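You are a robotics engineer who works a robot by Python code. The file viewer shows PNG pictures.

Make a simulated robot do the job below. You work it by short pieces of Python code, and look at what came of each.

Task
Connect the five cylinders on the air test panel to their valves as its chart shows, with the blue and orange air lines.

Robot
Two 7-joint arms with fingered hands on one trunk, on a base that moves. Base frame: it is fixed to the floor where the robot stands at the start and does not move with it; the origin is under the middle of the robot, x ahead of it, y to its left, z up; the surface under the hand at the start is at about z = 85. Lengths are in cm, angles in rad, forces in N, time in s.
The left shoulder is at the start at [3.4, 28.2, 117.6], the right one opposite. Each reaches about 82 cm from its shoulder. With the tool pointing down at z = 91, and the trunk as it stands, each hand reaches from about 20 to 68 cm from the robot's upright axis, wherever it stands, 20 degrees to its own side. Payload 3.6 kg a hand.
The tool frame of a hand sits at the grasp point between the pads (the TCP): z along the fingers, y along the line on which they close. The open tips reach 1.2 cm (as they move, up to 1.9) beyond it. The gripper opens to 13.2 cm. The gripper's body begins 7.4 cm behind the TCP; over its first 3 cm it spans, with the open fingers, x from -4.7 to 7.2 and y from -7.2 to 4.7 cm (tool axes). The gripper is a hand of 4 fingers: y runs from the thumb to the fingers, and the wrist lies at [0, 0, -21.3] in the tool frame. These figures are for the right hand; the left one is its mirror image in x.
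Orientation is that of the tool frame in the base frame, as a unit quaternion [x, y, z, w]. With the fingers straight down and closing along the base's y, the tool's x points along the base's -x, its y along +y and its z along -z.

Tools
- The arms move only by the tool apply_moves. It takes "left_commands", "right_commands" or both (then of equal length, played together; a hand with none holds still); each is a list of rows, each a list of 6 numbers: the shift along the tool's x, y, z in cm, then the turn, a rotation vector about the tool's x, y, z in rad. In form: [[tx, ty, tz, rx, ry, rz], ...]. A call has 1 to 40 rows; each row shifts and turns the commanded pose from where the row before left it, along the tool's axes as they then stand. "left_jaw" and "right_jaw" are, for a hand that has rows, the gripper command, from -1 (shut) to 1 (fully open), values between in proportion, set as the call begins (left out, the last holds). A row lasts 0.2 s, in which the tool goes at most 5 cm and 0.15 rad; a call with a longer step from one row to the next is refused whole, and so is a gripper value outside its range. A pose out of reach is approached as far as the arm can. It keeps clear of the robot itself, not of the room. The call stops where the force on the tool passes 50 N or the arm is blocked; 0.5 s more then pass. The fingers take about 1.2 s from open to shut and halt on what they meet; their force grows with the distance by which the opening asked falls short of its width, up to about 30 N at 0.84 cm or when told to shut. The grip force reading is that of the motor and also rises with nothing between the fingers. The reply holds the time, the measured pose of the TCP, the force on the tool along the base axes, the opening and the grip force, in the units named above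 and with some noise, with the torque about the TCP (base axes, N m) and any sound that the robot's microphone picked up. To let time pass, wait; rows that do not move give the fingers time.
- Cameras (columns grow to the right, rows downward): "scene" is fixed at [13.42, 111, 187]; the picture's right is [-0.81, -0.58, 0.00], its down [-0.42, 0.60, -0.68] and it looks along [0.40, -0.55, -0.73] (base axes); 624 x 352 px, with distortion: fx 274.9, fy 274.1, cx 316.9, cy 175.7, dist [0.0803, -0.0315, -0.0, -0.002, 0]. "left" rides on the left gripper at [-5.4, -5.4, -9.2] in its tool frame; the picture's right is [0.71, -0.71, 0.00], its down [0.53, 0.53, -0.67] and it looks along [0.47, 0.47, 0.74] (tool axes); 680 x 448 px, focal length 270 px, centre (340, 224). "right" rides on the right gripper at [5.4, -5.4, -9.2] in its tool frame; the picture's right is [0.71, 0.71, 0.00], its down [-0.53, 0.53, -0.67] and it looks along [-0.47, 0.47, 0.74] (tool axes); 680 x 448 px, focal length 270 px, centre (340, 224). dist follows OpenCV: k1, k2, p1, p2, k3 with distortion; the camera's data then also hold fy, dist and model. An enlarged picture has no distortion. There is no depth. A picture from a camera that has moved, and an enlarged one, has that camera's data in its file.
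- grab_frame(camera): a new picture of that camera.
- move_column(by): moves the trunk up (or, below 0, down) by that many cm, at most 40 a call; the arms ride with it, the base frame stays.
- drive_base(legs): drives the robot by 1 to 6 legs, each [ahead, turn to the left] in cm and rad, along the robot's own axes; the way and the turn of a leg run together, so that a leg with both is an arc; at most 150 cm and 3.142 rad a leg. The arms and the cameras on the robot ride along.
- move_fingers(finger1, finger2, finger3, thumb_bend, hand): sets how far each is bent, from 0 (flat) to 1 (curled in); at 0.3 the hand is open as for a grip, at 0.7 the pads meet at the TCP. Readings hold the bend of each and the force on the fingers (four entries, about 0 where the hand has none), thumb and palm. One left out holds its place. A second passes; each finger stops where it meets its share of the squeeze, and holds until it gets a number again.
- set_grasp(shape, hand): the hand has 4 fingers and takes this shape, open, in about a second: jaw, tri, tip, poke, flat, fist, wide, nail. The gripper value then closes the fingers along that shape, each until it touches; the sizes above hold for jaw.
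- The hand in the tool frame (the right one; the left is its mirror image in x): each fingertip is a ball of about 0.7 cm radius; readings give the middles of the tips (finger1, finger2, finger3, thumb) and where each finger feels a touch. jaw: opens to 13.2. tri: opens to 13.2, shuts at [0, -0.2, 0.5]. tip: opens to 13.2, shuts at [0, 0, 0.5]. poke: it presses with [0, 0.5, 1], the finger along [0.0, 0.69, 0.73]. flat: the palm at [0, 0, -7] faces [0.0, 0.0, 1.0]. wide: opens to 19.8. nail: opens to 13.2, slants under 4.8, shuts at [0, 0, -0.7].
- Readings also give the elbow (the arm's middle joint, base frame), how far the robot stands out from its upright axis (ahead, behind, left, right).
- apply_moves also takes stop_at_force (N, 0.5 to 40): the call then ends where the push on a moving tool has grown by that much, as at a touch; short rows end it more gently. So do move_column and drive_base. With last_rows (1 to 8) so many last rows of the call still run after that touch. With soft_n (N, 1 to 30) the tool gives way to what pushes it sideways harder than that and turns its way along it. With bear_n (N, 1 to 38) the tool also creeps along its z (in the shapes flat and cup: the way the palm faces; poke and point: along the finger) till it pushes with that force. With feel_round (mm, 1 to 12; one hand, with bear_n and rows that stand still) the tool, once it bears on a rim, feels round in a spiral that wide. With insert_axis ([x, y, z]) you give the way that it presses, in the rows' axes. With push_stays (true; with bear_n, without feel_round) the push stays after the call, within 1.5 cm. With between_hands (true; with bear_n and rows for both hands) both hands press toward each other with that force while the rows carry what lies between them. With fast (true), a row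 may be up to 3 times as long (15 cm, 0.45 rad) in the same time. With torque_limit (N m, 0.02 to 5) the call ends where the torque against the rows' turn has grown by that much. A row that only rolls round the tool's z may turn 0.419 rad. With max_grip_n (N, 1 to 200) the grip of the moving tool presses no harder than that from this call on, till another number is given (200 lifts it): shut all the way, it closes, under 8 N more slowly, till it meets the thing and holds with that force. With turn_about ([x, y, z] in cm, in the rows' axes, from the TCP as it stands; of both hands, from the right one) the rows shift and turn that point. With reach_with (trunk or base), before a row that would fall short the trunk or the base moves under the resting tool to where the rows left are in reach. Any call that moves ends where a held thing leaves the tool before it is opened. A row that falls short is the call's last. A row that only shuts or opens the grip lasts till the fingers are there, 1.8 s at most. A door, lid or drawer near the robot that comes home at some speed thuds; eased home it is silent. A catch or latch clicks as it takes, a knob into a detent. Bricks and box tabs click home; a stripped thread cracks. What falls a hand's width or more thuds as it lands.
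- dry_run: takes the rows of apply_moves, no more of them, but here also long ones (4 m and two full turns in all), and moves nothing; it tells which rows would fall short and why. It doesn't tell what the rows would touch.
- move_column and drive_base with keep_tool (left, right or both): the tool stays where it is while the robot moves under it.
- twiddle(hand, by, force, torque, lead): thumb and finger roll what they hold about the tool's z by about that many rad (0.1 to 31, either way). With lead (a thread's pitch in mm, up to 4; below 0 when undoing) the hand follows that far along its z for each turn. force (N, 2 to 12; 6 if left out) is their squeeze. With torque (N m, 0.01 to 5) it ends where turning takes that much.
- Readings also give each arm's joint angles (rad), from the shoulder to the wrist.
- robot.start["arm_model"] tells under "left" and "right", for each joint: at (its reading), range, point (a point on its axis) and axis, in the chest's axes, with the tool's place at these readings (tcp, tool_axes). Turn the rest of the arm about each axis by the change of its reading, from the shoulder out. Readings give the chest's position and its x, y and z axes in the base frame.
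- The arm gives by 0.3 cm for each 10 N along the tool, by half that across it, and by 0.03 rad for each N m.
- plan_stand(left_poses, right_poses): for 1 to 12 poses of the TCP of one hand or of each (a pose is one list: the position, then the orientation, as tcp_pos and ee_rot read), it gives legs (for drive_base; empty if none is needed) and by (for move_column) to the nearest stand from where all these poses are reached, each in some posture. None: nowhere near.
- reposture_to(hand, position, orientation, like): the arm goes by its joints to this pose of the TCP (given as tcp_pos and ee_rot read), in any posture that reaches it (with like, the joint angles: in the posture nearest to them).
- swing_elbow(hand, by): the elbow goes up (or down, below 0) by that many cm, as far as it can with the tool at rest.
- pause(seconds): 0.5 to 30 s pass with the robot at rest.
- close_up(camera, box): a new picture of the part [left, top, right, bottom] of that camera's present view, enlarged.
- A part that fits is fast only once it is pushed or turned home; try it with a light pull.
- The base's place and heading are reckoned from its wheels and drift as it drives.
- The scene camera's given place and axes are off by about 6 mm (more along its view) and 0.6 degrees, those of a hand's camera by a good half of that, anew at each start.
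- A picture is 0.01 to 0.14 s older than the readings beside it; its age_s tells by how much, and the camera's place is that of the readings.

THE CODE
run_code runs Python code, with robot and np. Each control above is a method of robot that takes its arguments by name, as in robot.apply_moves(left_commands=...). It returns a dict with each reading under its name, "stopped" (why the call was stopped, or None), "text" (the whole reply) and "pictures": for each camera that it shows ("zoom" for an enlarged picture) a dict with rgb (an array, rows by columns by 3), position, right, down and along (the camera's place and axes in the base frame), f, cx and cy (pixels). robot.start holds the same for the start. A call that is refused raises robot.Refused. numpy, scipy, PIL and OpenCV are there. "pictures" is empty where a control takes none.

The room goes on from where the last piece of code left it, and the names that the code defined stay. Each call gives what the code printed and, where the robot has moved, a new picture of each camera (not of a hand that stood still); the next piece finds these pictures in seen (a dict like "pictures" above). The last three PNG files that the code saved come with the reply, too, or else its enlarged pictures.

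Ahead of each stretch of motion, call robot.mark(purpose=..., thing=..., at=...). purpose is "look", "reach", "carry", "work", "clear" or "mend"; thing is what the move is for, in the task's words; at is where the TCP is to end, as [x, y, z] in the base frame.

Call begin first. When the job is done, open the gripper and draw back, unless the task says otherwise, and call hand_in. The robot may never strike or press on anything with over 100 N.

Request:
begin()

```text
The code runs in /workdir/runs/start0.
clock: 0.0
left_tcp_pos: [35.2, 41.34, 98.82]
left_ee_rot: [-0.001, 1.0, -0.001, 0.0]
left_contact_force: [-0.3, 0.5, 0.4]
left_wrist_torque: [-0.02, -0.01, -0.01]
left_grip_width: 13.2
left_grip_force: 0.1
left_shape: jaw
left_bend: [0.3, 0.3, 0.3, 0.3]
left_finger forces: [0.0, 0.0, 0.0, 0.0, 0.1, 0.0]
left_fingertips: [[-7.29, 0.04, 0.45], [-0.01, 7.34, 0.48], [7.24, 0.0, 0.55], [-0.06, -7.29, 0.48]]
left_joint angles: [0.496, 1.47, -0.318, 2.122, -1.552, 1.717, -0.834]
left_elbow: [11.89, 58.43, 116.39]
right_tcp_pos: [35.29, 2.87, 133.56]
right_ee_rot: [0.0, 1.0, 0.0, 0.0]
right_contact_force: [0.0, 0.6, 0.1]
right_wrist_torque: [-0.02, 0.02, 0.02]
right_grip_width: 13.21
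right_grip_force: 0.1
right_shape: jaw
right_bend: [0.3, 0.3, 0.3, 0.3]
right_finger forces: [0.0, 0.0, 0.0, 0.1, 0.0, 0.0]
right_fingertips: [[7.15, 0.01, 0.48], [-0.02, 7.25, 0.48], [-7.15, -0.03, 0.54], [-0.04, -7.29, 0.49]]
right_joint angles: [2.314, 0.398, -1.143, 1.0, 2.166, -2.011, -0.25]
right_elbow: [26.52, -21.61, 141.24]
trunk travel left (down, up): [-45.0, 22.6]
robot x, y, heading: [0.06, 0.13, -0.002]
stands out: [43.4, 25.5, 65.2, 34.2]
chest position: [0.62, -0.01, 117.29]
chest axes: [[0.9998, 0.0, -0.0216], [0.0, 1.0, -0.0001], [0.0216, 0.0001, 0.9998]]
at 0 s; pictures: scene, right, left
```

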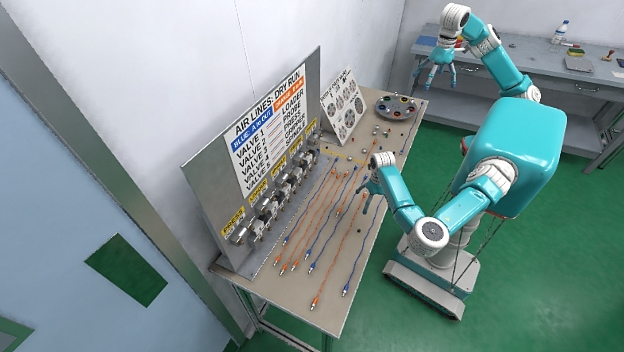

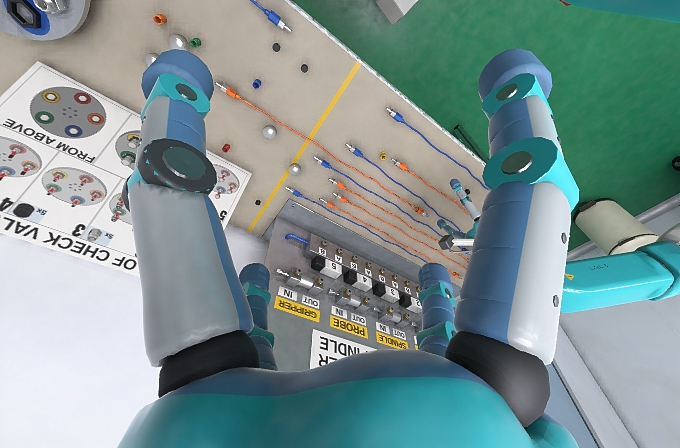

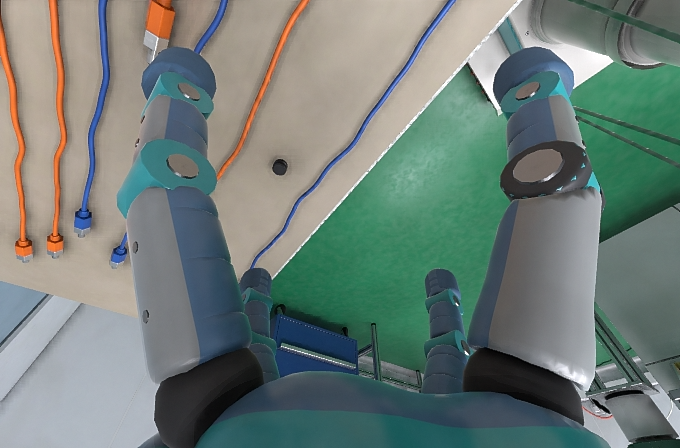

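```python
from PIL import Image
import cv2
print(robot.start.keys())
for k,v in robot.start['pictures'].items():
    print(k,{a:b for a,b in v.items() if a!='rgb'})
print(robot.start['arm_model'])
def save(p,name): Image.fromarray(np.asarray(p['rgb']).astype(np.uint8)).save(name)
r=robot.close_up(camera='scene',box=[200,50,350,200]); print(r['pictures'].keys()); save(r['pictures']['zoom'],'a.png')
r=robot.close_up(camera='scene',box=[210,130,350,270]); save(r['pictures']['zoom'],'b.png')
r=robot.close_up(camera='scene',box=[250,140,410,320]); save(r['pictures']['zoom'],'c.png')
print({a:b for a,b in r['pictures']['zoom'].items() if a!='rgb'}, r['pictures']['zoom']['rgb'].shape)
```

```text
dict_keys(['stopped', 'text', 'clock', 'left_tcp_pos', 'left_ee_rot', 'left_contact_force', 'left_wrist_torque', 'left_grip_width', 'left_grip_force', 'left_shape', 'left_bend', 'left_finger forces', 'left_fingertips', 'left_joint angles', 'left_elbow', 'right_tcp_pos', 'right_ee_rot', 'right_contact_force', 'right_wrist_torque', 'right_grip_width', 'right_grip_force', 'right_shape', 'right_bend', 'right_finger forces', 'right_fingertips', 'right_joint angles', 'right_elbow', 'trunk travel left (down, up)', 'robot x, y, heading', 'stands out', 'chest position', 'chest axes', 'pictures', 'arm_model'])
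scene {'position': array([ 13.42, 111.  , 187.  ]), 'right': array([-0.8141, -0.5807,  0.    ]), 'down': array([-0.4249,  0.5957, -0.6817]), 'along': array([ 0.3958, -0.5549, -0.7317]), 'f': 274.9, 'cx': 316.9, 'cy': 175.7, 'fy': 274.1, 'dist': array([ 0.0803, -0.0315, -0.    , -0.002 ,  0.    ]), 'model': 'radial', 'age_s': 0.018}
right {'position': array([ 30.13,  -2.57, 142.79]), 'right': array([-0.7062,  0.708 ,  0.    ]), 'down': array([0.5276, 0.5262, 0.6669]), 'along': array([ 0.4722,  0.4709, -0.7452]), 'f': 269.6, 'cx': 340.0, 'cy': 224.0, 'age_s': 0.021}
left {'position': array([ 40.53,  35.95, 108.19]), 'right': array([-7.046e-01, -7.096e-01,  6.000e-04]), 'down': array([-0.5271,  0.5241,  0.6689]), 'along': array([-0.4749,  0.471 , -0.7433]), 'f': 269.6, 'cx': 340.0, 'cy': 224.0, 'age_s': 0.038}
{'left': {'at': [0.4955, 1.46922, -0.31748, 2.12302, -1.55177, 1.71688, -0.83409], 'range': [[-1.15192, 2.96706], [-0.40143, 2.56563], [-2.56563, 2.56563], [0.03491, 2.51327], [-2.86234, 2.86234], [-2.00713, 2.00713], [-3.00197, 3.00197]], 'point': [[1.91, 21.45, 0.15], [2.87, 28.18, 0.38], [4.61, 37.36, -0.14], [11.5, 58.28, -0.92], [20.18, 54.32, 0.66], [34.48, 41.32, 3.82], [34.6, 41.32, -1.68]], 'axis': [[0.0002, -0.9553, -0.2956], [0.8794, -0.1405, 0.4549], [-0.1859, -0.981, 0.0562], [0.1419, -0.0834, -0.9864], [-0.7302, 0.6639, -0.1612], [0.6709, 0.7414, 0.0145], [-0.0215, -0.0001, 0.9998]], 'slides': [False, False, False, False, False, False, False], 'tcp': [34.94, 41.32, -17.47], 'tool_axes': [[-0.9998, -0.0011, -0.0215], [-0.0011, 1.0, 0.0001], [0.0215, 0.0001, -0.9998]]}, 'right': {'at': [2.31448, 0.39724, -1.14371, 1.00025, 2.16526, -2.01114, -0.24906], 'range': [[-1.15192, 2.96706], [-0.40143, 2.56563], [-2.56563, 2.56563], [0.03491, 2.51327], [-2.86234, 2.86234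], [-2.00713, 2.00713], [-3.00197, 3.00197]], 'point': [[1.91, -21.47, 0.15], [3.39, -27.27, 3.37], [10.24, -26.28, 9.67], [25.6, -21.12, 24.6], [29.71, -14.31, 30.1], [33.9, 2.85, 38.55], [34.02, 2.86, 33.05]], 'axis': [[-0.0002, -0.9554, 0.2955], [0.6776, -0.2174, -0.7026], [0.732, 0.1064, 0.673], [-0.6463, -0.2041, 0.7353], [0.214, 0.8765, 0.4313], [0.9688, -0.247, 0.0214], [0.0221, 0.0003, -0.9998]], 'slides': [False, False, False, False, False, False, False], 'tcp': [34.37, 2.86, 17.26], 'tool_axes': [[-0.9998, 0.0005, -0.0221], [0.0005, 1.0, 0.0003], [0.0221, 0.0003, -0.9998]]}}
dict_keys(['zoom'])
{'position': array([ 13.42, 111.  , 187.  ]), 'right': array([-0.8141, -0.5807,  0.    ]), 'down': array([-0.4249,  0.5957, -0.6817]), 'along': array([ 0.3958, -0.5549, -0.7317]), 'f': 541.6, 'cx': 286.3, 'cy': 70.3, 'age_s': 0.018} (350, 624, 3)
at 0 s; pictures: a.png, b.png, c.png
```

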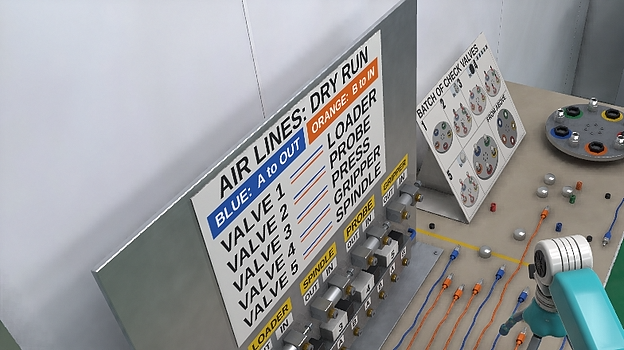

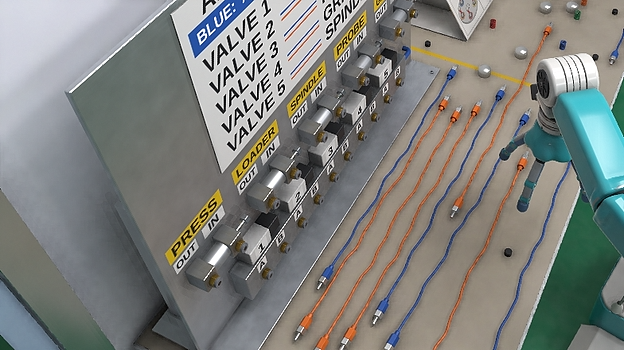

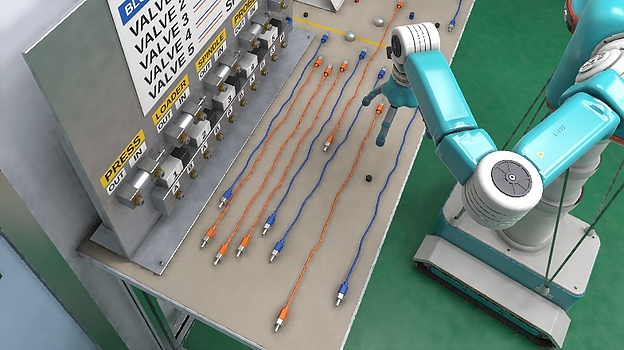

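```python
r=robot.close_up(camera='scene',box=[225,60,315,190]); save(r['pictures']['zoom'],'a.png'); print(r['pictures']['zoom']['rgb'].shape)
r=robot.close_up(camera='scene',box=[215,190,315,255]); save(r['pictures']['zoom'],'b.png')
r=robot.close_up(camera='scene',box=[250,130,350,200]); save(r['pictures']['zoom'],'c.png')
```

```text
(350, 624, 3)
at 0 s; pictures: a.png, b.png, c.png
```

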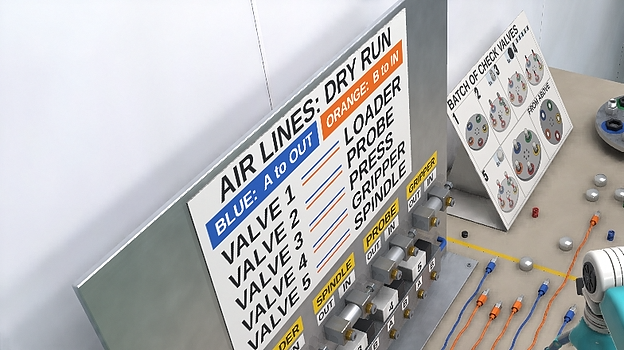

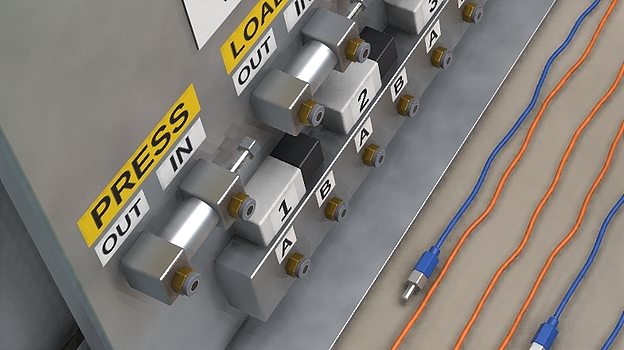

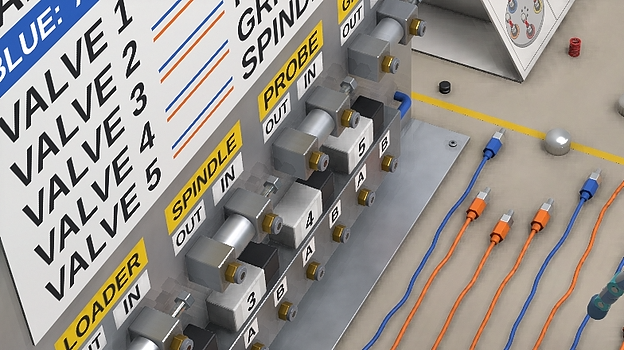

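```python
r=robot.close_up(camera='right',box=[260,215,440,345]); save(r['pictures']['zoom'],'a.png'); print(r['pictures']['zoom']['rgb'].shape)
r=robot.close_up(camera='right',box=[270,90,490,260]); save(r['pictures']['zoom'],'b.png')
r=robot.close_up(camera='left',box=[0,170,170,290]); save(r['pictures']['zoom'],'c.png')
```

```text
(448, 680, 3)
at 0 s; pictures: a.png, b.png, c.png
```

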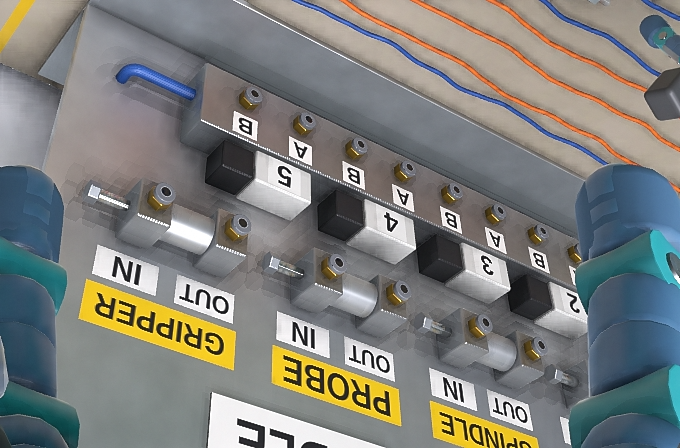

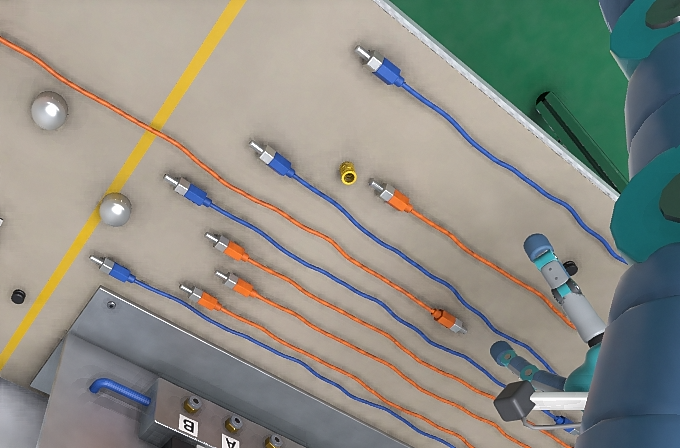

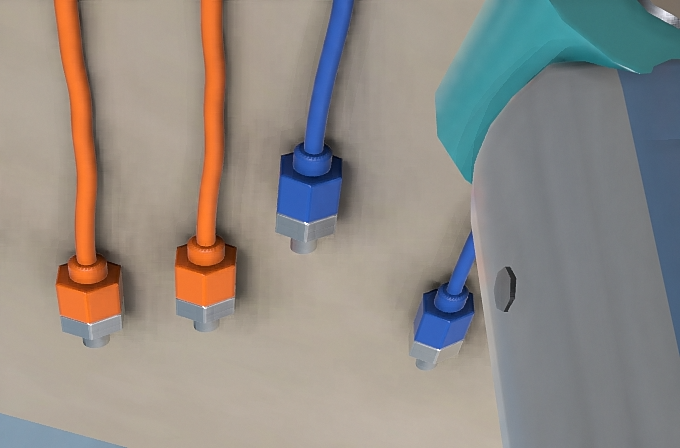

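```python
Z={}
def zoom(cam,box,name=None):
    r=robot.close_up(camera=cam,box=[float(b) for b in box]); p=r['pictures']['zoom']
    if name: Z[name]=p; save(p,name+'.png')
    return p
zoom('scene',[228,100,318,150],'a')
zoom('scene',[228,135,318,185],'b')
zoom('scene',[340,80,440,170],'c')
```

```text
at 0 s; pictures: a.png, b.png, c.png
```

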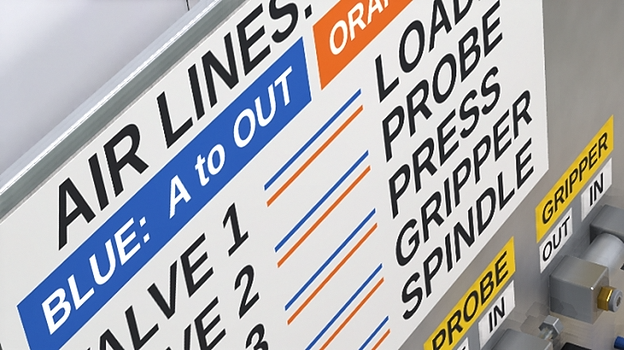

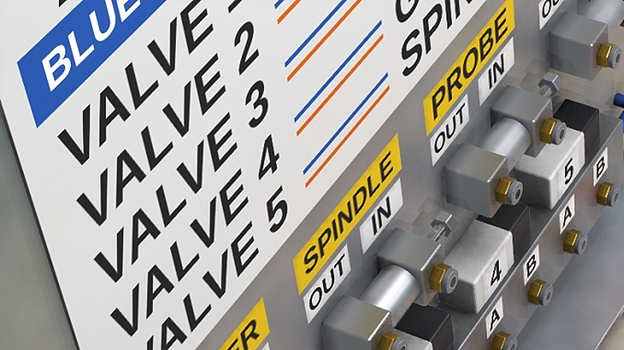

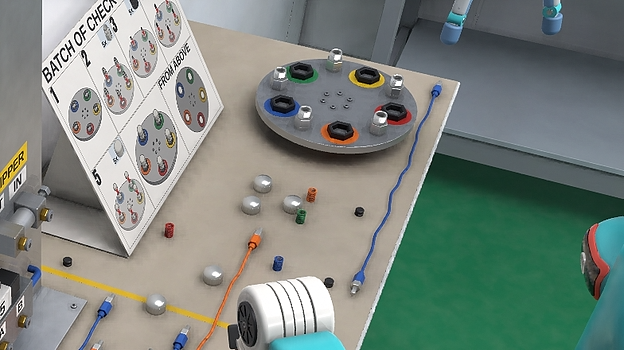

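```python
from scipy.spatial.transform import Rotation as Rot
def ray(p,u,v):
    x=(u-p['cx'])/p['f']; y=(v-p['cy'])/p.get('fy',p['f'])
    if 'dist' in p:
        K=np.array([[p['f'],0,p['cx']],[0,p['fy'],p['cy']],[0,0,1]])
        x,y=cv2.undistortPoints(np.array([[[u,v]]],float),K,np.array(p['dist'],float))[0,0]
    d=x*np.array(p['right'])+y*np.array(p['down'])+np.array(p['along'])
    return np.array(p['position'],float),d/np.linalg.norm(d)
def proj(p,X):
    X=np.atleast_2d(X)-np.array(p['position']); x=X@np.array(p['right']); y=X@np.array(p['down']); z=X@np.array(p['along'])
    x=x/z;y=y/z
    if 'dist' in p:
        k1,k2,p1,p2,k3=p['dist']; r2=x*x+y*y; s=1+k1*r2+k2*r2*r2+k3*r2**3
        x,y=x*s+2*p1*x*y+p2*(r2+2*x*x), y*s+p1*(r2+2*y*y)+2*p2*x*y
    return np.stack([p['cx']+p['f']*x,p['cy']+p.get('fy',p['f'])*y],-1).squeeze()
def onplane(p,u,v,val,ax=2):
    o,d=ray(p,u,v); return o+d*(val-o[ax])/d[ax]
def tri(obs):
    A=np.zeros((3,3));b=np.zeros(3);R=[]
    for p,u,v in obs:
        o,d=ray(p,u,v);M=np.eye(3)-np.outer(d,d);A+=M;b+=M@o;R.append((o,M))
    X=np.linalg.solve(A,b); return X,[round(float(np.linalg.norm(M@(X-o))),2) for o,M in R]
np.set_printoptions(precision=2,suppress=True,linewidth=160)
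def up(p,name,s=2):
    im=cv2.resize(np.asarray(p['rgb']).astype(np.uint8),None,fx=s,fy=s,interpolation=cv2.INTER_CUBIC); Image.fromarray(im).save(name)
zoom('scene',[222,195,326,254],'s1')
zoom('scene',[250,140,354,199],'s2')
zoom('right',[295,230,425,316],'r1')
```

```text
at 0 s; pictures: s1.png, s2.png, r1.png
```

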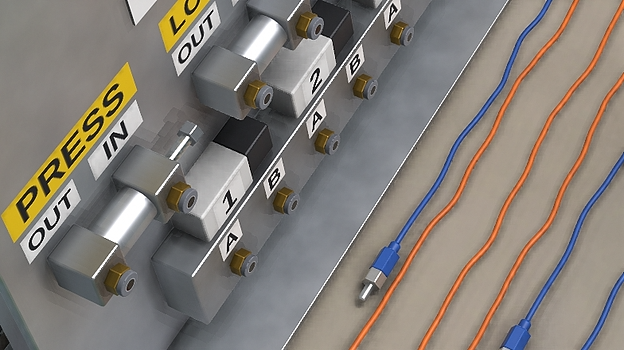

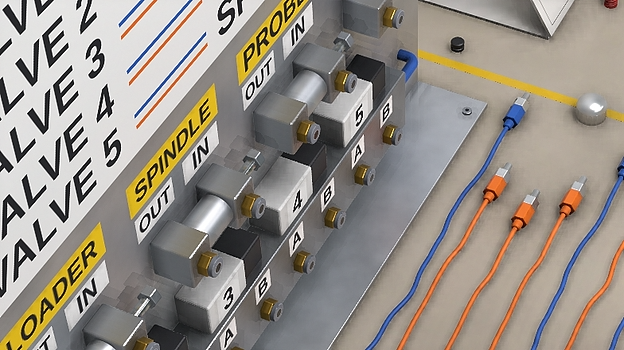

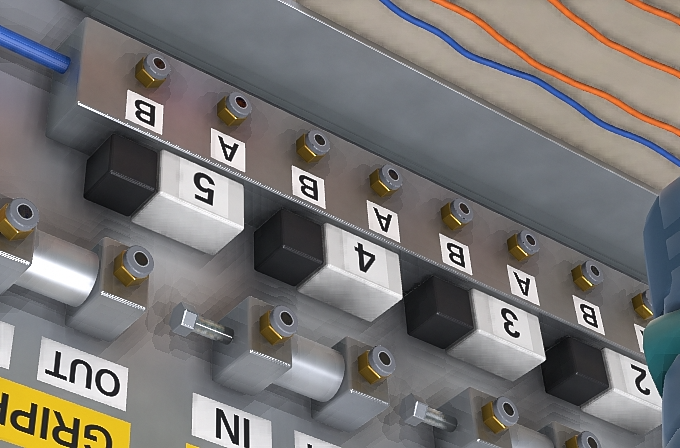

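```python
s1,s2,r1=Z['s1'],Z['s2'],Z['r1']
pairs={'5B':((397,136),(159,65)),'5A':((370,177),(239,103)),'4B':((341,219),(317,141)),'4A':((309,264),(391,176)),'3B':((276,312),(463,209)),
'PrI':((351,82),(287,317)),'PrO':((314,133),(384,358)),'SpI':((259,208),(508,409))}
for k,(a,b) in pairs.items():
    print(k,tri([(s2,*a),(r1,*b)]))
zoom('right',[295,235,345,268],'r2')
zoom('right',[280,170,380,236],'r3')
zoom('scene',[300,140,404,199],'s3')
```

```text
5B (array([70.18, 31.71, 91.59]), [0.01, 0.01])
5A (array([69.31, 36.78, 91.49]), [0.03, 0.03])
4B (array([68.4 , 41.94, 91.55]), [0.04, 0.04])
4A (array([67.57, 47.16, 91.48]), [0.0, 0.0])
3B (array([66.65, 52.42, 91.43]), [0.03, 0.03])
PrI (array([ 68.86,  39.4 , 104.04]), [0.1, 0.1])
PrO (array([ 67.85,  45.32, 104.01]), [0.06, 0.06])
SpI (array([ 66.45,  53.45, 103.97]), [0.04, 0.04])
at 0 s; pictures: r2.png, r3.png, s3.png
```

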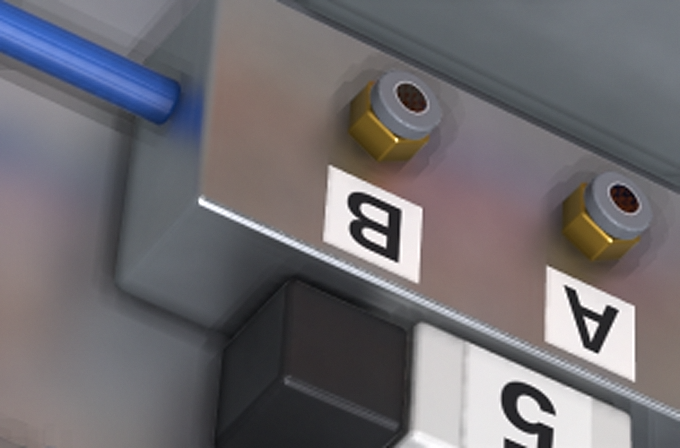

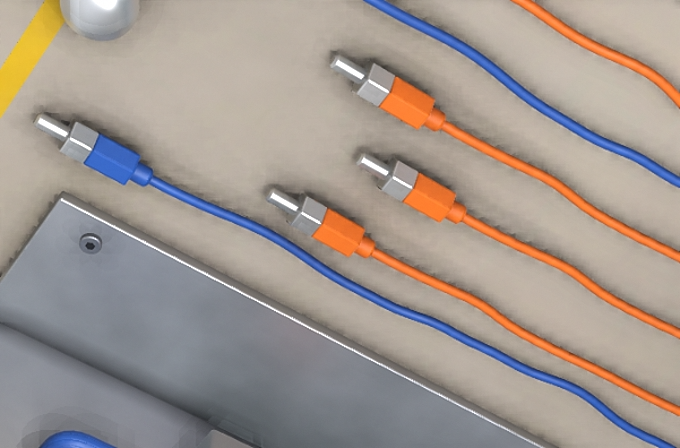

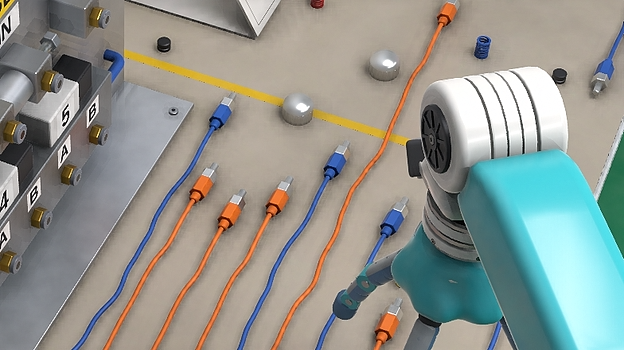

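```python
r3,s3=Z['r3'],Z['s3']
for k,(a,b) in {'b1tip':((233,95),(37,121)),'o2tip':((215,165),(270,193)),'o3tip':((242,191),(361,159)),'o4tip':((290,178),(334,61)),'screw':((173,110),(90,243)),'corner':((192,101),(62,197))}.items():
    print(k,tri([(s3,*a),(r3,*b)]))
def topmap(ps,x0,x1,y0,y1,z,s=8):
    # image: up = +x, left = +y
    W=int((y1-y0)*s);H=int((x1-x0)*s)
    yy=y1-(np.arange(W)+.5)/s; xx=x1-(np.arange(H)+.5)/s
    Y,X=np.meshgrid(yy,xx); P=np.stack([X.ravel(),Y.ravel(),np.full(X.size,z)],1)
    out=np.zeros((H,W,3),np.uint8)
    for p in ps:
        uv=proj(p,P).reshape(H,W,2).astype(np.float32); im=np.asarray(p['rgb']).astype(np.uint8)
        m=(uv[...,0]>=1)&(uv[...,0]<im.shape[1]-1)&(uv[...,1]>=1)&(uv[...,1]<im.shape[0]-1)&(((P-p['position'])@p['along']).reshape(H,W)>0)
        w=cv2.remap(im,uv[...,0]-.5,uv[...,1]-.5,cv2.INTER_LINEAR); out[m]=w[m]
    return out
def grid(out,x0,x1,y0,y1,s,step=10):
    out=out.copy()
    for x in np.arange(np.ceil(x0/step)*step,x1,step):
        v=int((x1-x)*s); cv2.line(out,(0,v),(12,v),(255,255,0),1); cv2.putText(out,'%g'%x,(14,v+4),0,.4,(255,255,0),1)
    for y in np.arange(np.ceil(y0/step)*step,y1,step):
        u=int((y1-y)*s); cv2.line(out,(u,0),(u,12),(255,255,0),1); cv2.putText(out,'%g'%y,(u-8,24),0,.4,(255,255,0),1)
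        for x in np.arange(np.ceil(x0/step)*step,x1,step): cv2.circle(out,(u,int((x1-x)*s)),1,(0,0,0),-1)
    return out
def tiles(cam,box,w,h):
    ps=[]
    for u in np.arange(box[0],box[2],w*.9):
        for v in np.arange(box[1],box[3],h*.9):
            W,H=(624,352) if cam=='scene' else (680,448)
            uu=min(u,W-w);vv=min(v,H-h)
            ps.append(zoom(cam,[uu,vv,uu+w,vv+h]))
    return ps
SC0=tiles('scene',[215,80,440,340],104,59)
m=topmap(SC0,15,80,-45,95,85.8,10); Image.fromarray(grid(m,15,80,-45,95,10)).save('m1.png')
RC0=tiles('right',[100,0,500,290],170,112)
m=topmap(RC0,15,80,-45,95,85.8,10); Image.fromarray(grid(m,15,80,-45,95,10)).save('m2.png')
LC0=tiles('left',[0,0,500,330],170,112)
m=topmap(LC0,15,80,-45,95,85.8,10); Image.fromarray(grid(m,15,80,-45,95,10)).save('m3.png')
```

```text
b1tip (array([67.54, 15.12, 85.26]), [0.1, 0.1])
o2tip (array([63.96, 23.62, 85.19]), [0.04, 0.04])
o3tip (array([60.29, 24.98, 85.25]), [0.02, 0.02])
o4tip (array([57.77, 21.22, 85.27]), [0.07, 0.07])
screw (array([70.74, 20.12, 85.38]), [0.02, 0.02])
corner (array([69.98, 18.02, 85.19]), [0.09, 0.09])
at 0 s; pictures: m1.png, m2.png, m3.png
```

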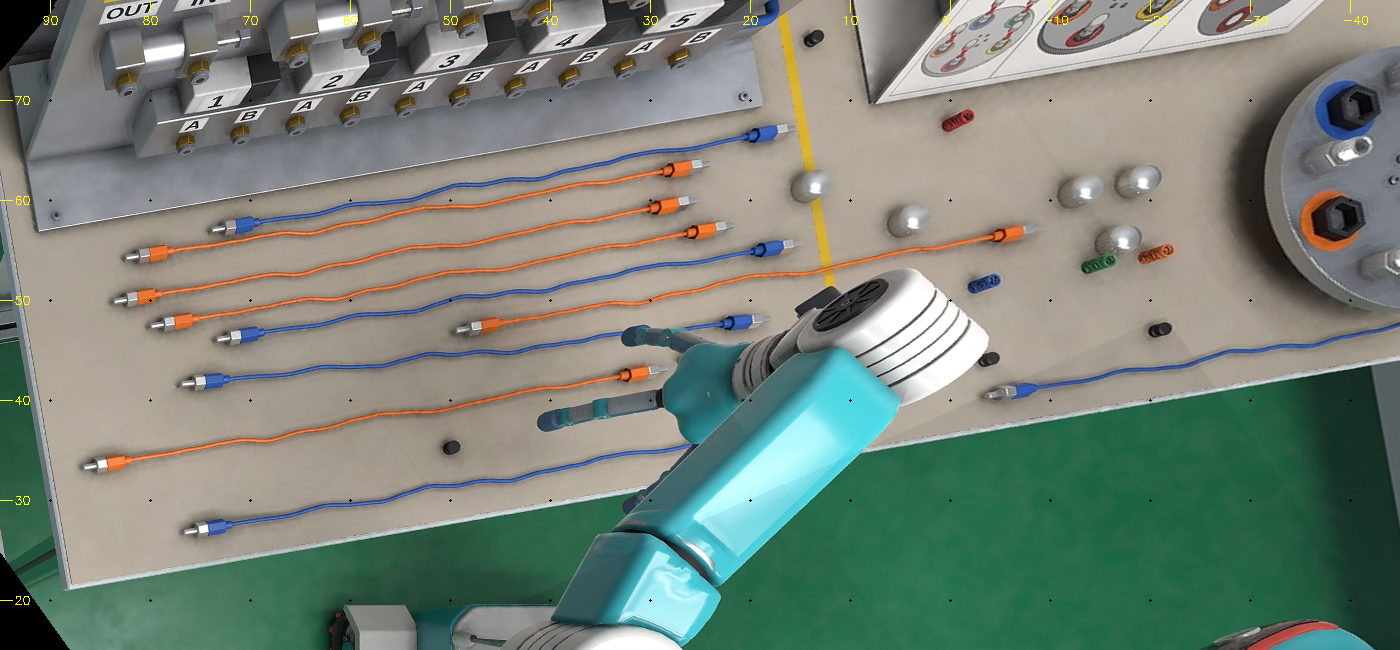

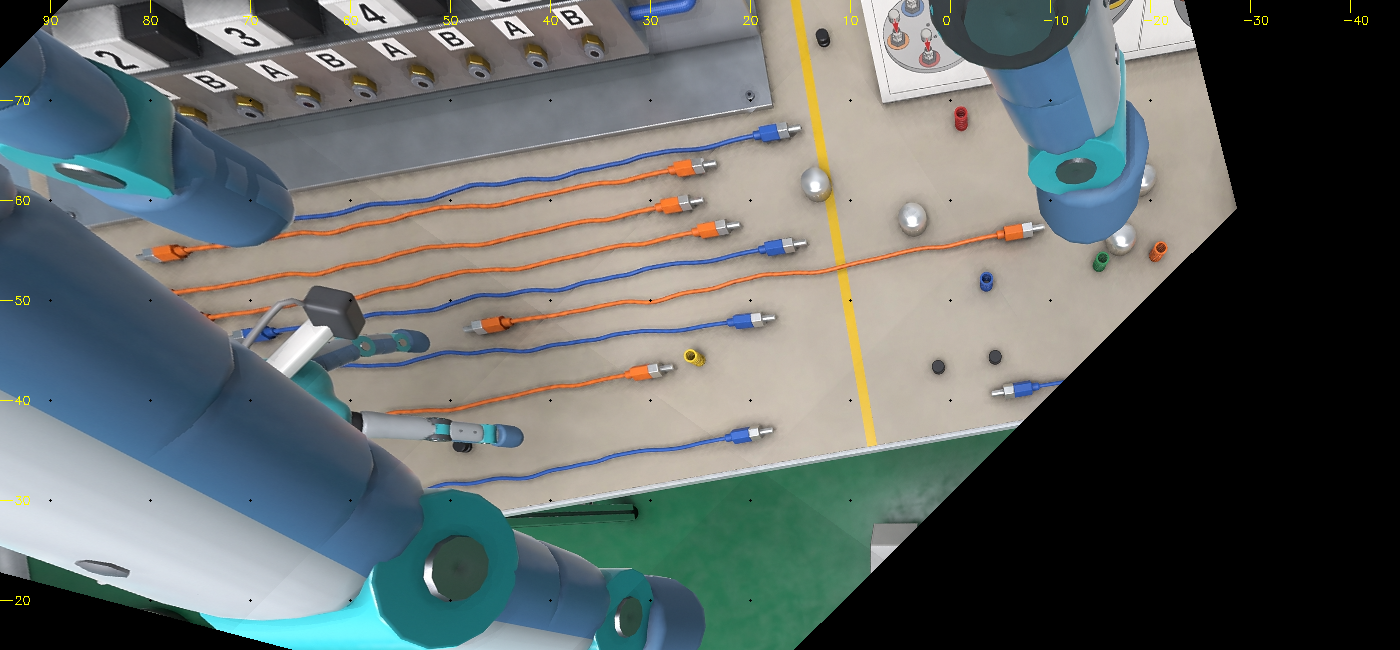

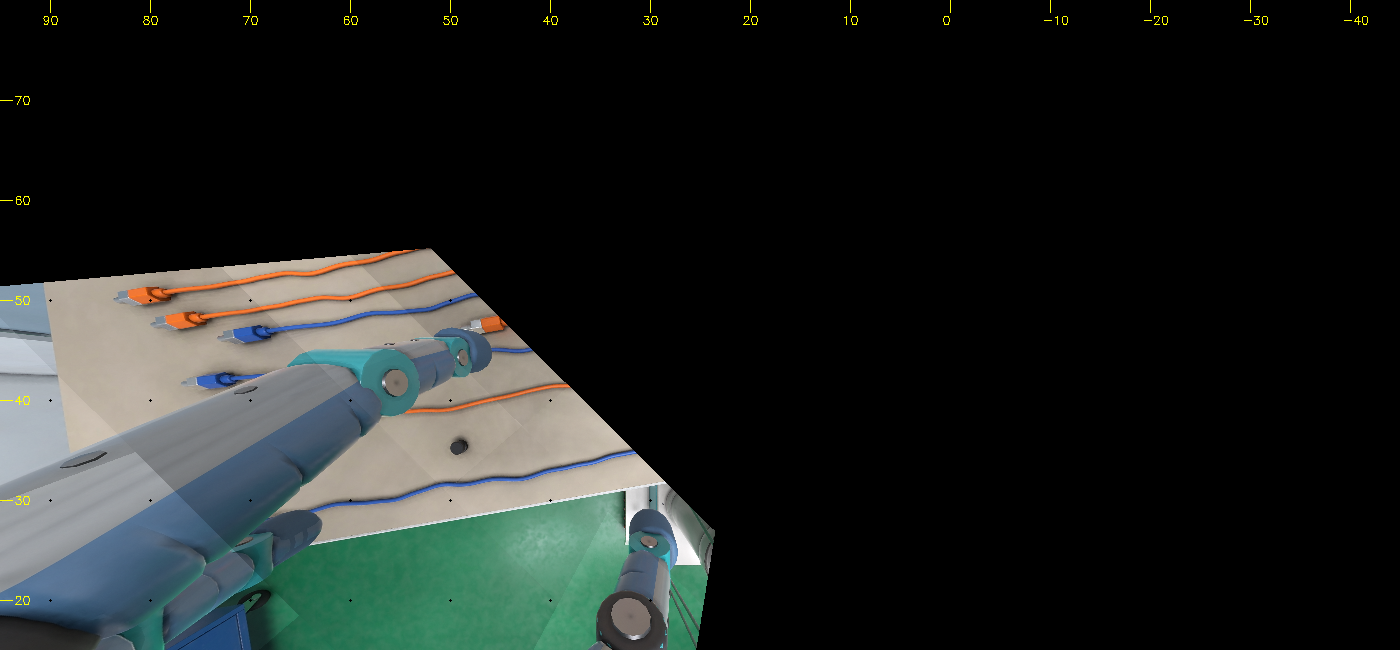

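```python
zoom('scene',[375,20,480,100],'a')
zoom('scene',[350,170,540,330],'b')
zoom('left',[420,0,680,170],'c')
```

```text
at 0 s; pictures: a.png, b.png, c.png
```

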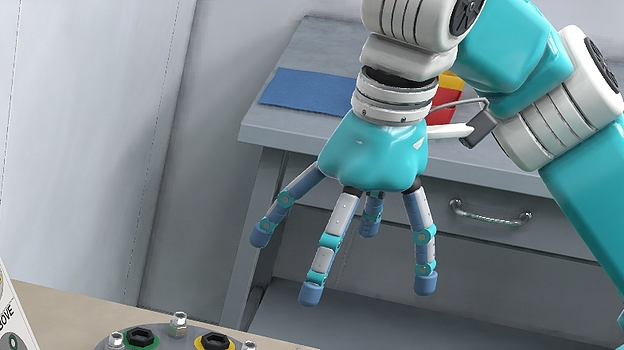

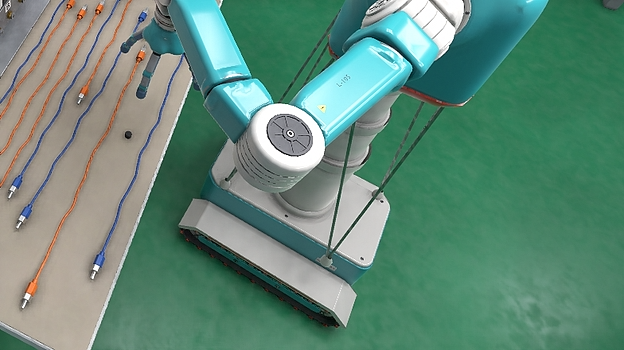

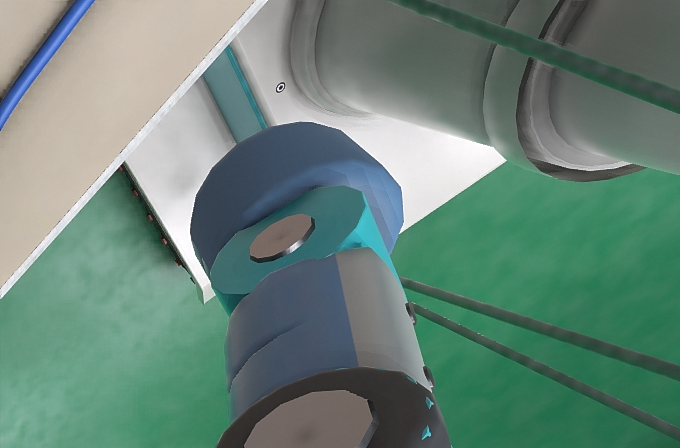

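```python
zoom('scene',[200,240,400,352],'a')
zoom('left',[230,250,480,410],'b')
zoom('right',[400,160,560,270],'c')
```

```text
at 0 s; pictures: a.png, b.png, c.png
```

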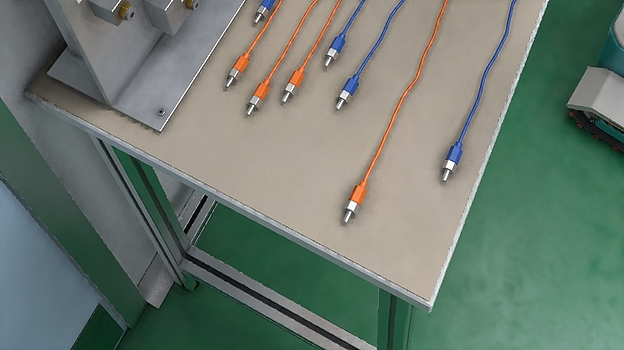

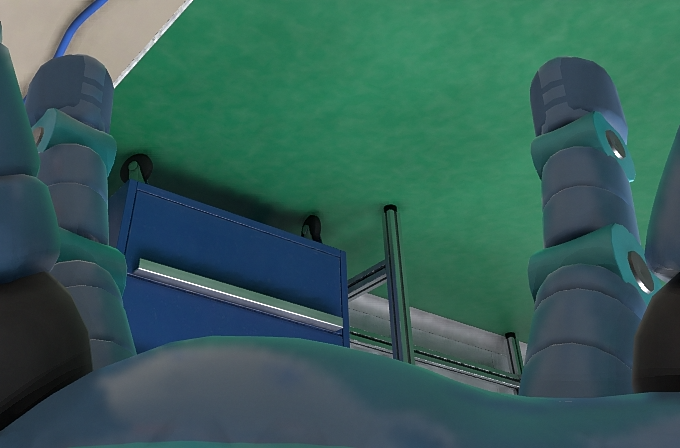

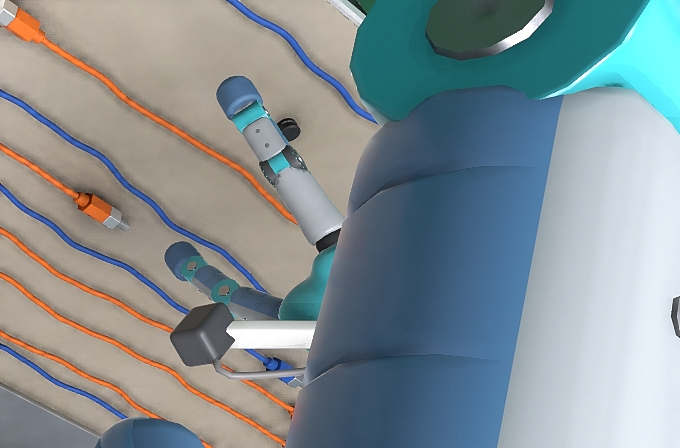

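```python
S=dict(robot.start)
def upd(r,show=False):
    for k,v in r.items():
        if k not in('pictures',): S[k]=v
    if show: print(r['text'])
    return r
p=robot.start['pictures']
print('leg foot',onplane(p['right'],457,126,0),'cab',onplane(p['left'],280,310,0),onplane(p['left'],344,338,0),onplane(p['left'],373,324,0))
print('track',onplane(p['scene'],384,272,5),onplane(p['scene'],460,320,5))
# finger joints in tool frame from right camera
def Tcam_nom(side):
    s=1 if side=='right' else -1
    pos=np.array([5.4*s,-5.4,-9.2]); 
    return pos
Rr=Rot.from_quat(S['right_ee_rot']).as_matrix(); Pr=np.array(S['right_tcp_pos'])
pr=p['right']; pt=dict(pr); pt['position']=Rr.T@(pr['position']-Pr)
for k in('right','down','along'): pt[k]=Rr.T@pr[k]
print({k:pt[k] for k in('position','right','down','along')})
for nm,uv in{'pip':(517,162),'dip':(506,91)}.items(): print(nm,onplane(pt,*uv,-0.8,1))
robot.mark(purpose='reach',thing='blue air line (shape the hand for its plug)',at=list(S['left_tcp_pos']))
r=upd(robot.move_fingers(finger1=0.58,finger3=0.58,finger2=1.0,thumb_bend=1.0,hand='left'),True)
```

```text
leg foot [26.36 82.28  0.  ] cab [-58.71 198.44   0.  ] [-125.88  196.22    0.  ] [-124.81  162.37    0.  ]
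track [23.15 19.2   5.  ] [-25.85  19.22   5.  ]
{'position': array([ 5.16, -5.44, -9.23]), 'right': array([0.71, 0.71, 0.  ]), 'down': array([-0.53,  0.53, -0.67]), 'along': array([-0.47,  0.47,  0.75])}
pip [ 5.8  -0.8  -4.11]
dip [ 6.76 -0.8  -1.53]
clock: 2.0
left_tcp_pos: [35.0, 41.38, 99.01]
left_ee_rot: [-0.001, 1.0, -0.001, -0.001]
left_contact_force: [0.4, -0.5, 0.0]
left_mean force: [0.01, -0.09, -0.04]
left_wrist_torque: [0.0, 0.03, 0.02]
left_grip_width: 3.6
left_grip_force: 0.0
left_shape: fingers
left_bend: [0.57, 0.78, 0.57, 0.98]
left_finger forces: [0.0, 0.1, 0.1, 0.0, 0.0, 0.0]
left_fingertips: [[-2.84, -0.02, 0.49], [-0.03, 0.05, -0.75], [2.81, -0.05, 0.51], [-0.06, 2.15, -3.22]]
left_joint angles: [0.494, 1.473, -0.314, 2.126, -1.548, 1.717, -0.834]
left_elbow: [11.84, 58.65, 116.42]
right_tcp_pos: [35.25, 2.88, 133.52]
right_ee_rot: [0.0, 1.0, 0.0, -0.001]
right_contact_force: [0.9, -0.4, -0.5]
right_mean force: [-0.03, 0.05, -0.04]
right_wrist_torque: [0.0, 0.0, -0.03]
right_grip_width: 13.21
right_grip_force: 0.1
right_shape: jaw
right_bend: [0.3, 0.3, 0.3, 0.3]
right_finger forces: [0.0, 0.0, 0.1, 0.1, 0.1, 0.0]
right_fingertips: [[7.15, 0.01, 0.48], [-0.02, 7.25, 0.48], [-7.15, -0.03, 0.54], [-0.04, -7.29, 0.49]]
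right_joint angles: [2.314, 0.398, -1.143, 1.004, 2.166, -2.011, -0.246]
right_elbow: [26.49, -21.04, 141.28]
trunk travel left (down, up): [-45.0, 22.6]
robot x, y, heading: [0.06, 0.13, -0.002]
stands out: [43.3, 25.5, 65.2, 34.2]
chest position: [0.62, -0.01, 117.29]
chest axes: [[0.9998, 0.0, -0.0216], [0.0, 1.0, -0.0001], [0.0216, 0.0001, 0.9998]]
at 2 s; pictures: scene, left
```

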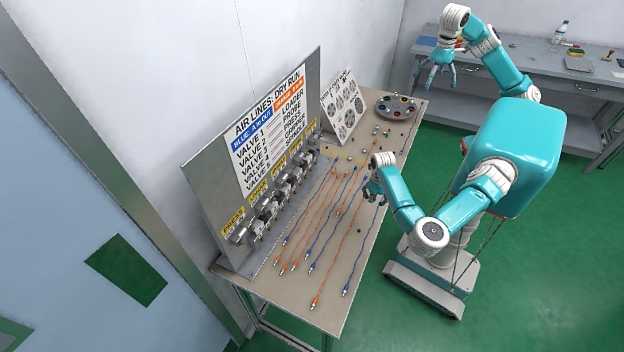

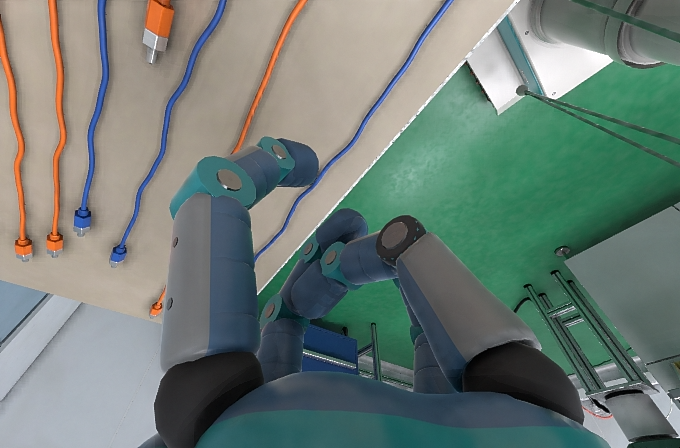

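```python
from scipy.optimize import least_squares
AM=robot.start['arm_model']
def fk(side,q,full=False):
    m=AM[side]; R=np.eye(3); p=np.zeros(3); pts=[];axs=[]
    for i in range(7):
        a=np.array(m['axis'][i]);a=a/np.linalg.norm(a); c=np.array(m['point'][i])
        pts.append(R@c+p); axs.append(R@a)
        th=q[i]-m['at'][i]; K=np.array([[0,-a[2],a[1]],[a[2],0,-a[0]],[-a[1],a[0],0]])
        Ri=np.eye(3)+np.sin(th)*K+(1-np.cos(th))*K@K
        p=R@(c-Ri@c)+p; R=R@Ri
    P=R@np.array(m['tcp'])+p; Rt=R@np.array(m['tool_axes']).T
    return (P,Rt,np.array(pts),np.array(axs)) if full else (P,Rt)
CP=np.array(S['chest position']);CA=np.array(S['chest axes']).T
for s in('left','right'):
    P,Rt=fk(s,S[s+'_joint angles']); print(CA@P+CP,S[s+'_tcp_pos'])
def ik(side,P,R,q0,iters=60,pref=None):
    lo,hi=np.array(AM[side]['range']).T; q=np.array(q0,float); mid=(lo+hi)/2 if pref is None else np.array(pref)
    for it in range(iters):
        p,r,pts,axs=fk(side,q,True)
        e=np.r_[(P-p)/20,Rot.from_matrix(R@r.T).as_rotvec()]
        J=np.r_[(np.cross(axs,p-pts)/20).T,axs.T]
        Ji=J.T@np.linalg.inv(J@J.T+1e-3*np.eye(6))
        g=-((q-mid)/(hi-lo))*(np.abs(2*(q-mid)/(hi-lo))**2+0.1)*(0.5 if it<iters-10 else 0)
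        dq=Ji@e+(np.eye(7)-Ji@J)@g
        dq*=min(1,0.3/np.abs(dq).max()); q=np.clip(q+dq,lo+.02,hi-.02)
    p,r=fk(side,q); return q,np.linalg.norm(P-p),np.linalg.norm(Rot.from_matrix(R@r.T).as_rotvec())
K_=np.array([0,0,1.])
TH=np.radians(40)
def toolR(d,mode='A',th=None,roll=0,side='left'):
    th=TH if th is None else th
    d=np.array(d,float);d/=np.linalg.norm(d)
    k=K_-d*(K_@d);k/=np.linalg.norm(k)
    k=Rot.from_rotvec(d*roll).apply(k)
    z=np.sin(th)*d-np.cos(th)*k; f=np.cos(th)*d+np.sin(th)*k
    if mode=='A': y=-f; x=np.cross(y,z)
    else: x=f if side=='right' else -f; y=np.cross(z,x)
    return np.stack([x,y,z],1)
HO={1:((68.4,60.3),(68.8,6.2)),2:((67.2,69.5),(66.8,15)),3:((63.1,71.4),(63.3,16.9)),4:((60.2,68.2),(60.3,13.6)),5:((57.6,61.8),(57.4,7.4)),6:((54.5,37.4),(54.8,-16.5)),7:((53.6,66.2),(50.7,11.6)),8:((47.4,77.1),(47.4,22.6)),9:((39.3,68.4),(39.4,13.9))}
def test(dl,t0,mode,dz=0,verbose=True):
    out=[]
    for side in('left','right'):
        L=[]
        for h,(a,b) in HO.items():
            n,t=a if side=='left' else b
            L.append(('h%d'%h,[n,t,86],[0,1 if side=='left' else -1,0]))
        for t,z in ([(30,91.7),(51,91.7),(67,91.7),(41,104),(76,104)] if side=='left' else [(19,91.7),(46,91.7),(61,91.7),(13,104),(33,104),(56,104),(62,104)]):
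            L.append(('p%d_%d'%(t,z),[72.5,t,z],[1,0,0]))
        for nm,P,d in L:
            Pc=CA.T@(np.array(P)-[dl,t0,dz]-CP); Rc=CA.T@toolR(d,mode,side=side)
            best=None
            for q0 in ([0.9,1.0,-0.6,1.2,-1.2,1.2,0],[1.2,0.6,0,1.0,-1.2,1.2,0],[0.9,1.0,0.6,1.2,1.2,-1.2,0],[1.2,0.6,0,1.0,1.2,-1.2,0]):
                q,ep,er=ik(side,Pc,Rc,q0)
                lo,hi=np.array(AM[side]['range']).T; mg=min((q-lo).min(),(hi-q).min())
                sc=ep+20*er-0.1*mg
                if best is None or sc<best[0]: best=(sc,q,ep,er,mg)
            el=CA@fk(side,best[1],True)[2][3]+CP
            if verbose: print(side,nm,best[1],'err %.1f %.2f mg %.2f'%best[2:],'elb',el)
test(13,40,'A')
```

```text
[35.09 41.31 99.18] [35.0, 41.38, 99.01]
[ 35.29   2.84 133.77] [35.25, 2.88, 133.52]
left h1 [ 1.52  0.22 -1.86  0.8  -1.68  1.63  2.47] err 0.0 0.00 mg 0.38 elb [ 35.3   23.41 114.62]
left h2 [ 1.5   0.52 -1.86  1.14 -1.76  1.58  2.54] err 0.0 0.00 mg 0.43 elb [ 35.45  32.52 116.72]
left h3 [ 1.48  0.66 -1.84  1.41 -1.81  1.61  2.67] err 0.0 0.00 mg 0.33 elb [ 34.56  36.69 117.69]
left h4 [ 1.43  0.64 -1.73  1.51  1.29 -1.72 -0.36] err 0.0 0.00 mg 0.28 elb [ 34.51  36.53 116.17]
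left h5 [ 1.5   0.49 -1.78  1.51  1.4  -1.73 -0.22] err 0.0 0.00 mg 0.28 elb [ 35.58  31.57 116.68]
left h6 [ 1.44 -0.38 -1.37  0.44  1.07 -1.95 -0.49] err 0.6 0.01 mg 0.02 elb [ 26.72   7.5  109.95]
left h7 [ 1.5   0.64 -1.83  1.77  1.38 -1.7  -0.11] err 0.0 0.00 mg 0.31 elb [ 34.75  36.08 118.07]
left h8 [ 1.35  1.02 -1.81  2.12  1.16 -1.73 -0.09] err 0.0 0.00 mg 0.28 elb [ 29.05  47.26 117.82]
left h9 [ 1.55  0.67 -2.02  2.28  1.39 -1.62  0.39] err 0.0 0.00 mg 0.23 elb [ 34.64  36.53 119.42]
left p30_91 [ 1.68 -0.05 -1.73  0.86 -2.02  1.04  1.52] err 0.0 0.00 mg 0.35 elb [ 32.77  14.03 117.53]
left p51_91 [ 1.41  0.64 -1.51  1.61 -2.38  1.16  1.52] err 0.0 0.00 mg 0.48 elb [ 34.55  36.38 116.21]
left p67_91 [ 1.09  1.01 -1.2   1.76 -2.41  1.07  1.18] err 0.0 0.00 mg 0.46 elb [ 27.24  48.64 113.04]
left p41_104 [ 1.82  0.45 -1.61  1.44 -1.99  1.19  1.52] err 0.0 0.00 mg 0.82 elb [ 35.06  27.08 126.83]
left p76_104 [ 1.24  1.31 -1.13  1.79 -2.02  1.05  0.89] err 0.0 0.00 mg 0.73 elb [ 22.6   53.3  120.92]
right h1 [ 1.46  0.58 -1.82  1.08 -1.82  1.55  2.44] err 0.0 0.00 mg 0.45 elb [ 34.98 -34.71 116.13]
right h2 [ 1.53  0.41 -1.88  1.07 -1.69  1.6   2.57] err 0.0 0.00 mg 0.41 elb [ 35.79 -28.88 116.61]
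right h3 [ 1.57  0.42 -1.91  1.25 -1.65  1.6   2.72] err 0.0 0.00 mg 0.28 elb [ 35.87 -28.98 117.99]
right h4 [ 1.44  0.59 -1.74  1.48  1.31 -1.73 -0.35] err 0.0 0.00 mg 0.28 elb [ 34.91 -34.98 116.06]
right h5 [ 1.4   0.79 -1.75  1.7   1.24 -1.71 -0.32] err 0.0 0.00 mg 0.30 elb [ 32.85 -41.07 116.93]
right h6 [ 0.94  1.34 -1.35  1.73 -2.25  1.56  2.33] err 0.0 0.00 mg 0.45 elb [ 19.35 -55.33 115.6 ]
right h7 [ 1.5   0.72 -1.87  1.91  1.36 -1.69 -0.03] err 0.0 0.00 mg 0.32 elb [ 34.04 -38.37 118.6 ]
right h8 [ 1.6   0.39 -1.87  1.8   1.57 -1.67  0.15] err 0.0 0.00 mg 0.34 elb [ 35.91 -27.59 118.62]
right h9 [ 1.58  0.58 -2.    2.24  1.45 -1.6   0.41] err 0.0 0.00 mg 0.28 elb [ 35.3  -33.88 119.58]
right p19_91 [ 1.21  0.89 -1.33  1.74 -2.43  1.12  1.32] err 0.0 0.00 mg 0.44 elb [ 30.42 -44.78 113.93]
right p46_91 [ 1.66  0.11 -1.71  1.08 -2.11  1.07  1.59] err 0.0 0.00 mg 0.51 elb [ 34.56 -18.57 118.37]
right p61_91 [ 1.64 -0.38 -1.62  0.17 -1.98  0.99  1.22] err 9.7 0.11 mg 0.02 elb [ 26.83  -6.29 113.83]
right p13_104 [ 1.4   1.14 -1.27  1.83 -2.11  1.15  1.13] err 0.0 0.00 mg 0.69 elb [ 27.27 -49.17 121.84]
right p33_104 [ 1.74  0.63 -1.55  1.6  -2.06  1.21  1.49] err 0.0 0.00 mg 0.80 elb [ 34.73 -33.12 126.03]
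right p56_104 [ 1.91 -0.27 -1.62  0.39 -1.73  1.14  1.16] err 0.0 0.00 mg 0.13 elb [ 27.85  -6.67 121.48]
right p62_104 [ 1.9  -0.38 -1.47  0.06 -1.85  1.14  1.05] err 9.2 0.11 mg 0.02 elb [ 25.64  -4.37 120.07]
at 2 s; pictures: none, as the robot has not moved
```

```python
PINCH={'left':('thumb_bend','finger2'),'right':('finger1','finger3')}
FRONT={'left':'finger1','right':'thumb_bend'}
REAR={'left':'finger3','right':'finger2'}
MODE={'left':'B','right':'A'}
def shape(side,b=0.6,front=0.555):
    kw={PINCH[side][0]:b,PINCH[side][1]:b,FRONT[side]:front,REAR[side]:1.0}
    r=upd(robot.move_fingers(hand=side,**kw))
    print(side,r[side+'_bend'],r[side+'_fingertips'],r[side+'_finger forces'],r['stopped'])
robot.mark(purpose='reach',thing='blue air line (shape the hand for its plug)',at=list(S['left_tcp_pos']))
shape('left')
robot.mark(purpose='reach',thing='blue air line (shape the hand for its plug)',at=list(S['right_tcp_pos']))
shape('right')
sc=robot.start['pictures']['scene']
for y in(14,17,20): print(y,onplane(sc,520,218,y,1),onplane(sc,447,288,y,1),onplane(sc,410,254,y,1))
zoom('scene',[410,20,490,90],'a'); zoom('scene',[430,90,600,240],'b')
```

```text
left [0.55, 0.61, 0.86, 0.6] [[-3.11, -0.01, 0.49], [-0.1, 2.24, 0.44], [-1.06, -0.11, -1.72], [0.05, -1.77, 0.04]] [0.0, 0.0, 0.0, 0.0, 0.1, 0.0] None
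right [0.6, 0.88, 0.6, 0.55] [[2.25, 0.0, 0.54], [-0.01, -1.5, -1.99], [-2.31, 0.0, 0.55], [0.01, -3.15, 0.57]] [0.0, 0.1, 0.1, 0.0, 0.0, 0.0] None
14 [-14.27  14.    95.35] [-11.63  14.    20.55] [14.   14.   32.82]
17 [-13.42  17.    98.19] [-10.85  17.    25.7 ] [13.98 17.   37.58]
20 [-12.56  20.   101.02] [-10.08  20.    30.84] [13.96 20.   42.35]
at 5 s; pictures: scene, right, left, a.png, b.png
```

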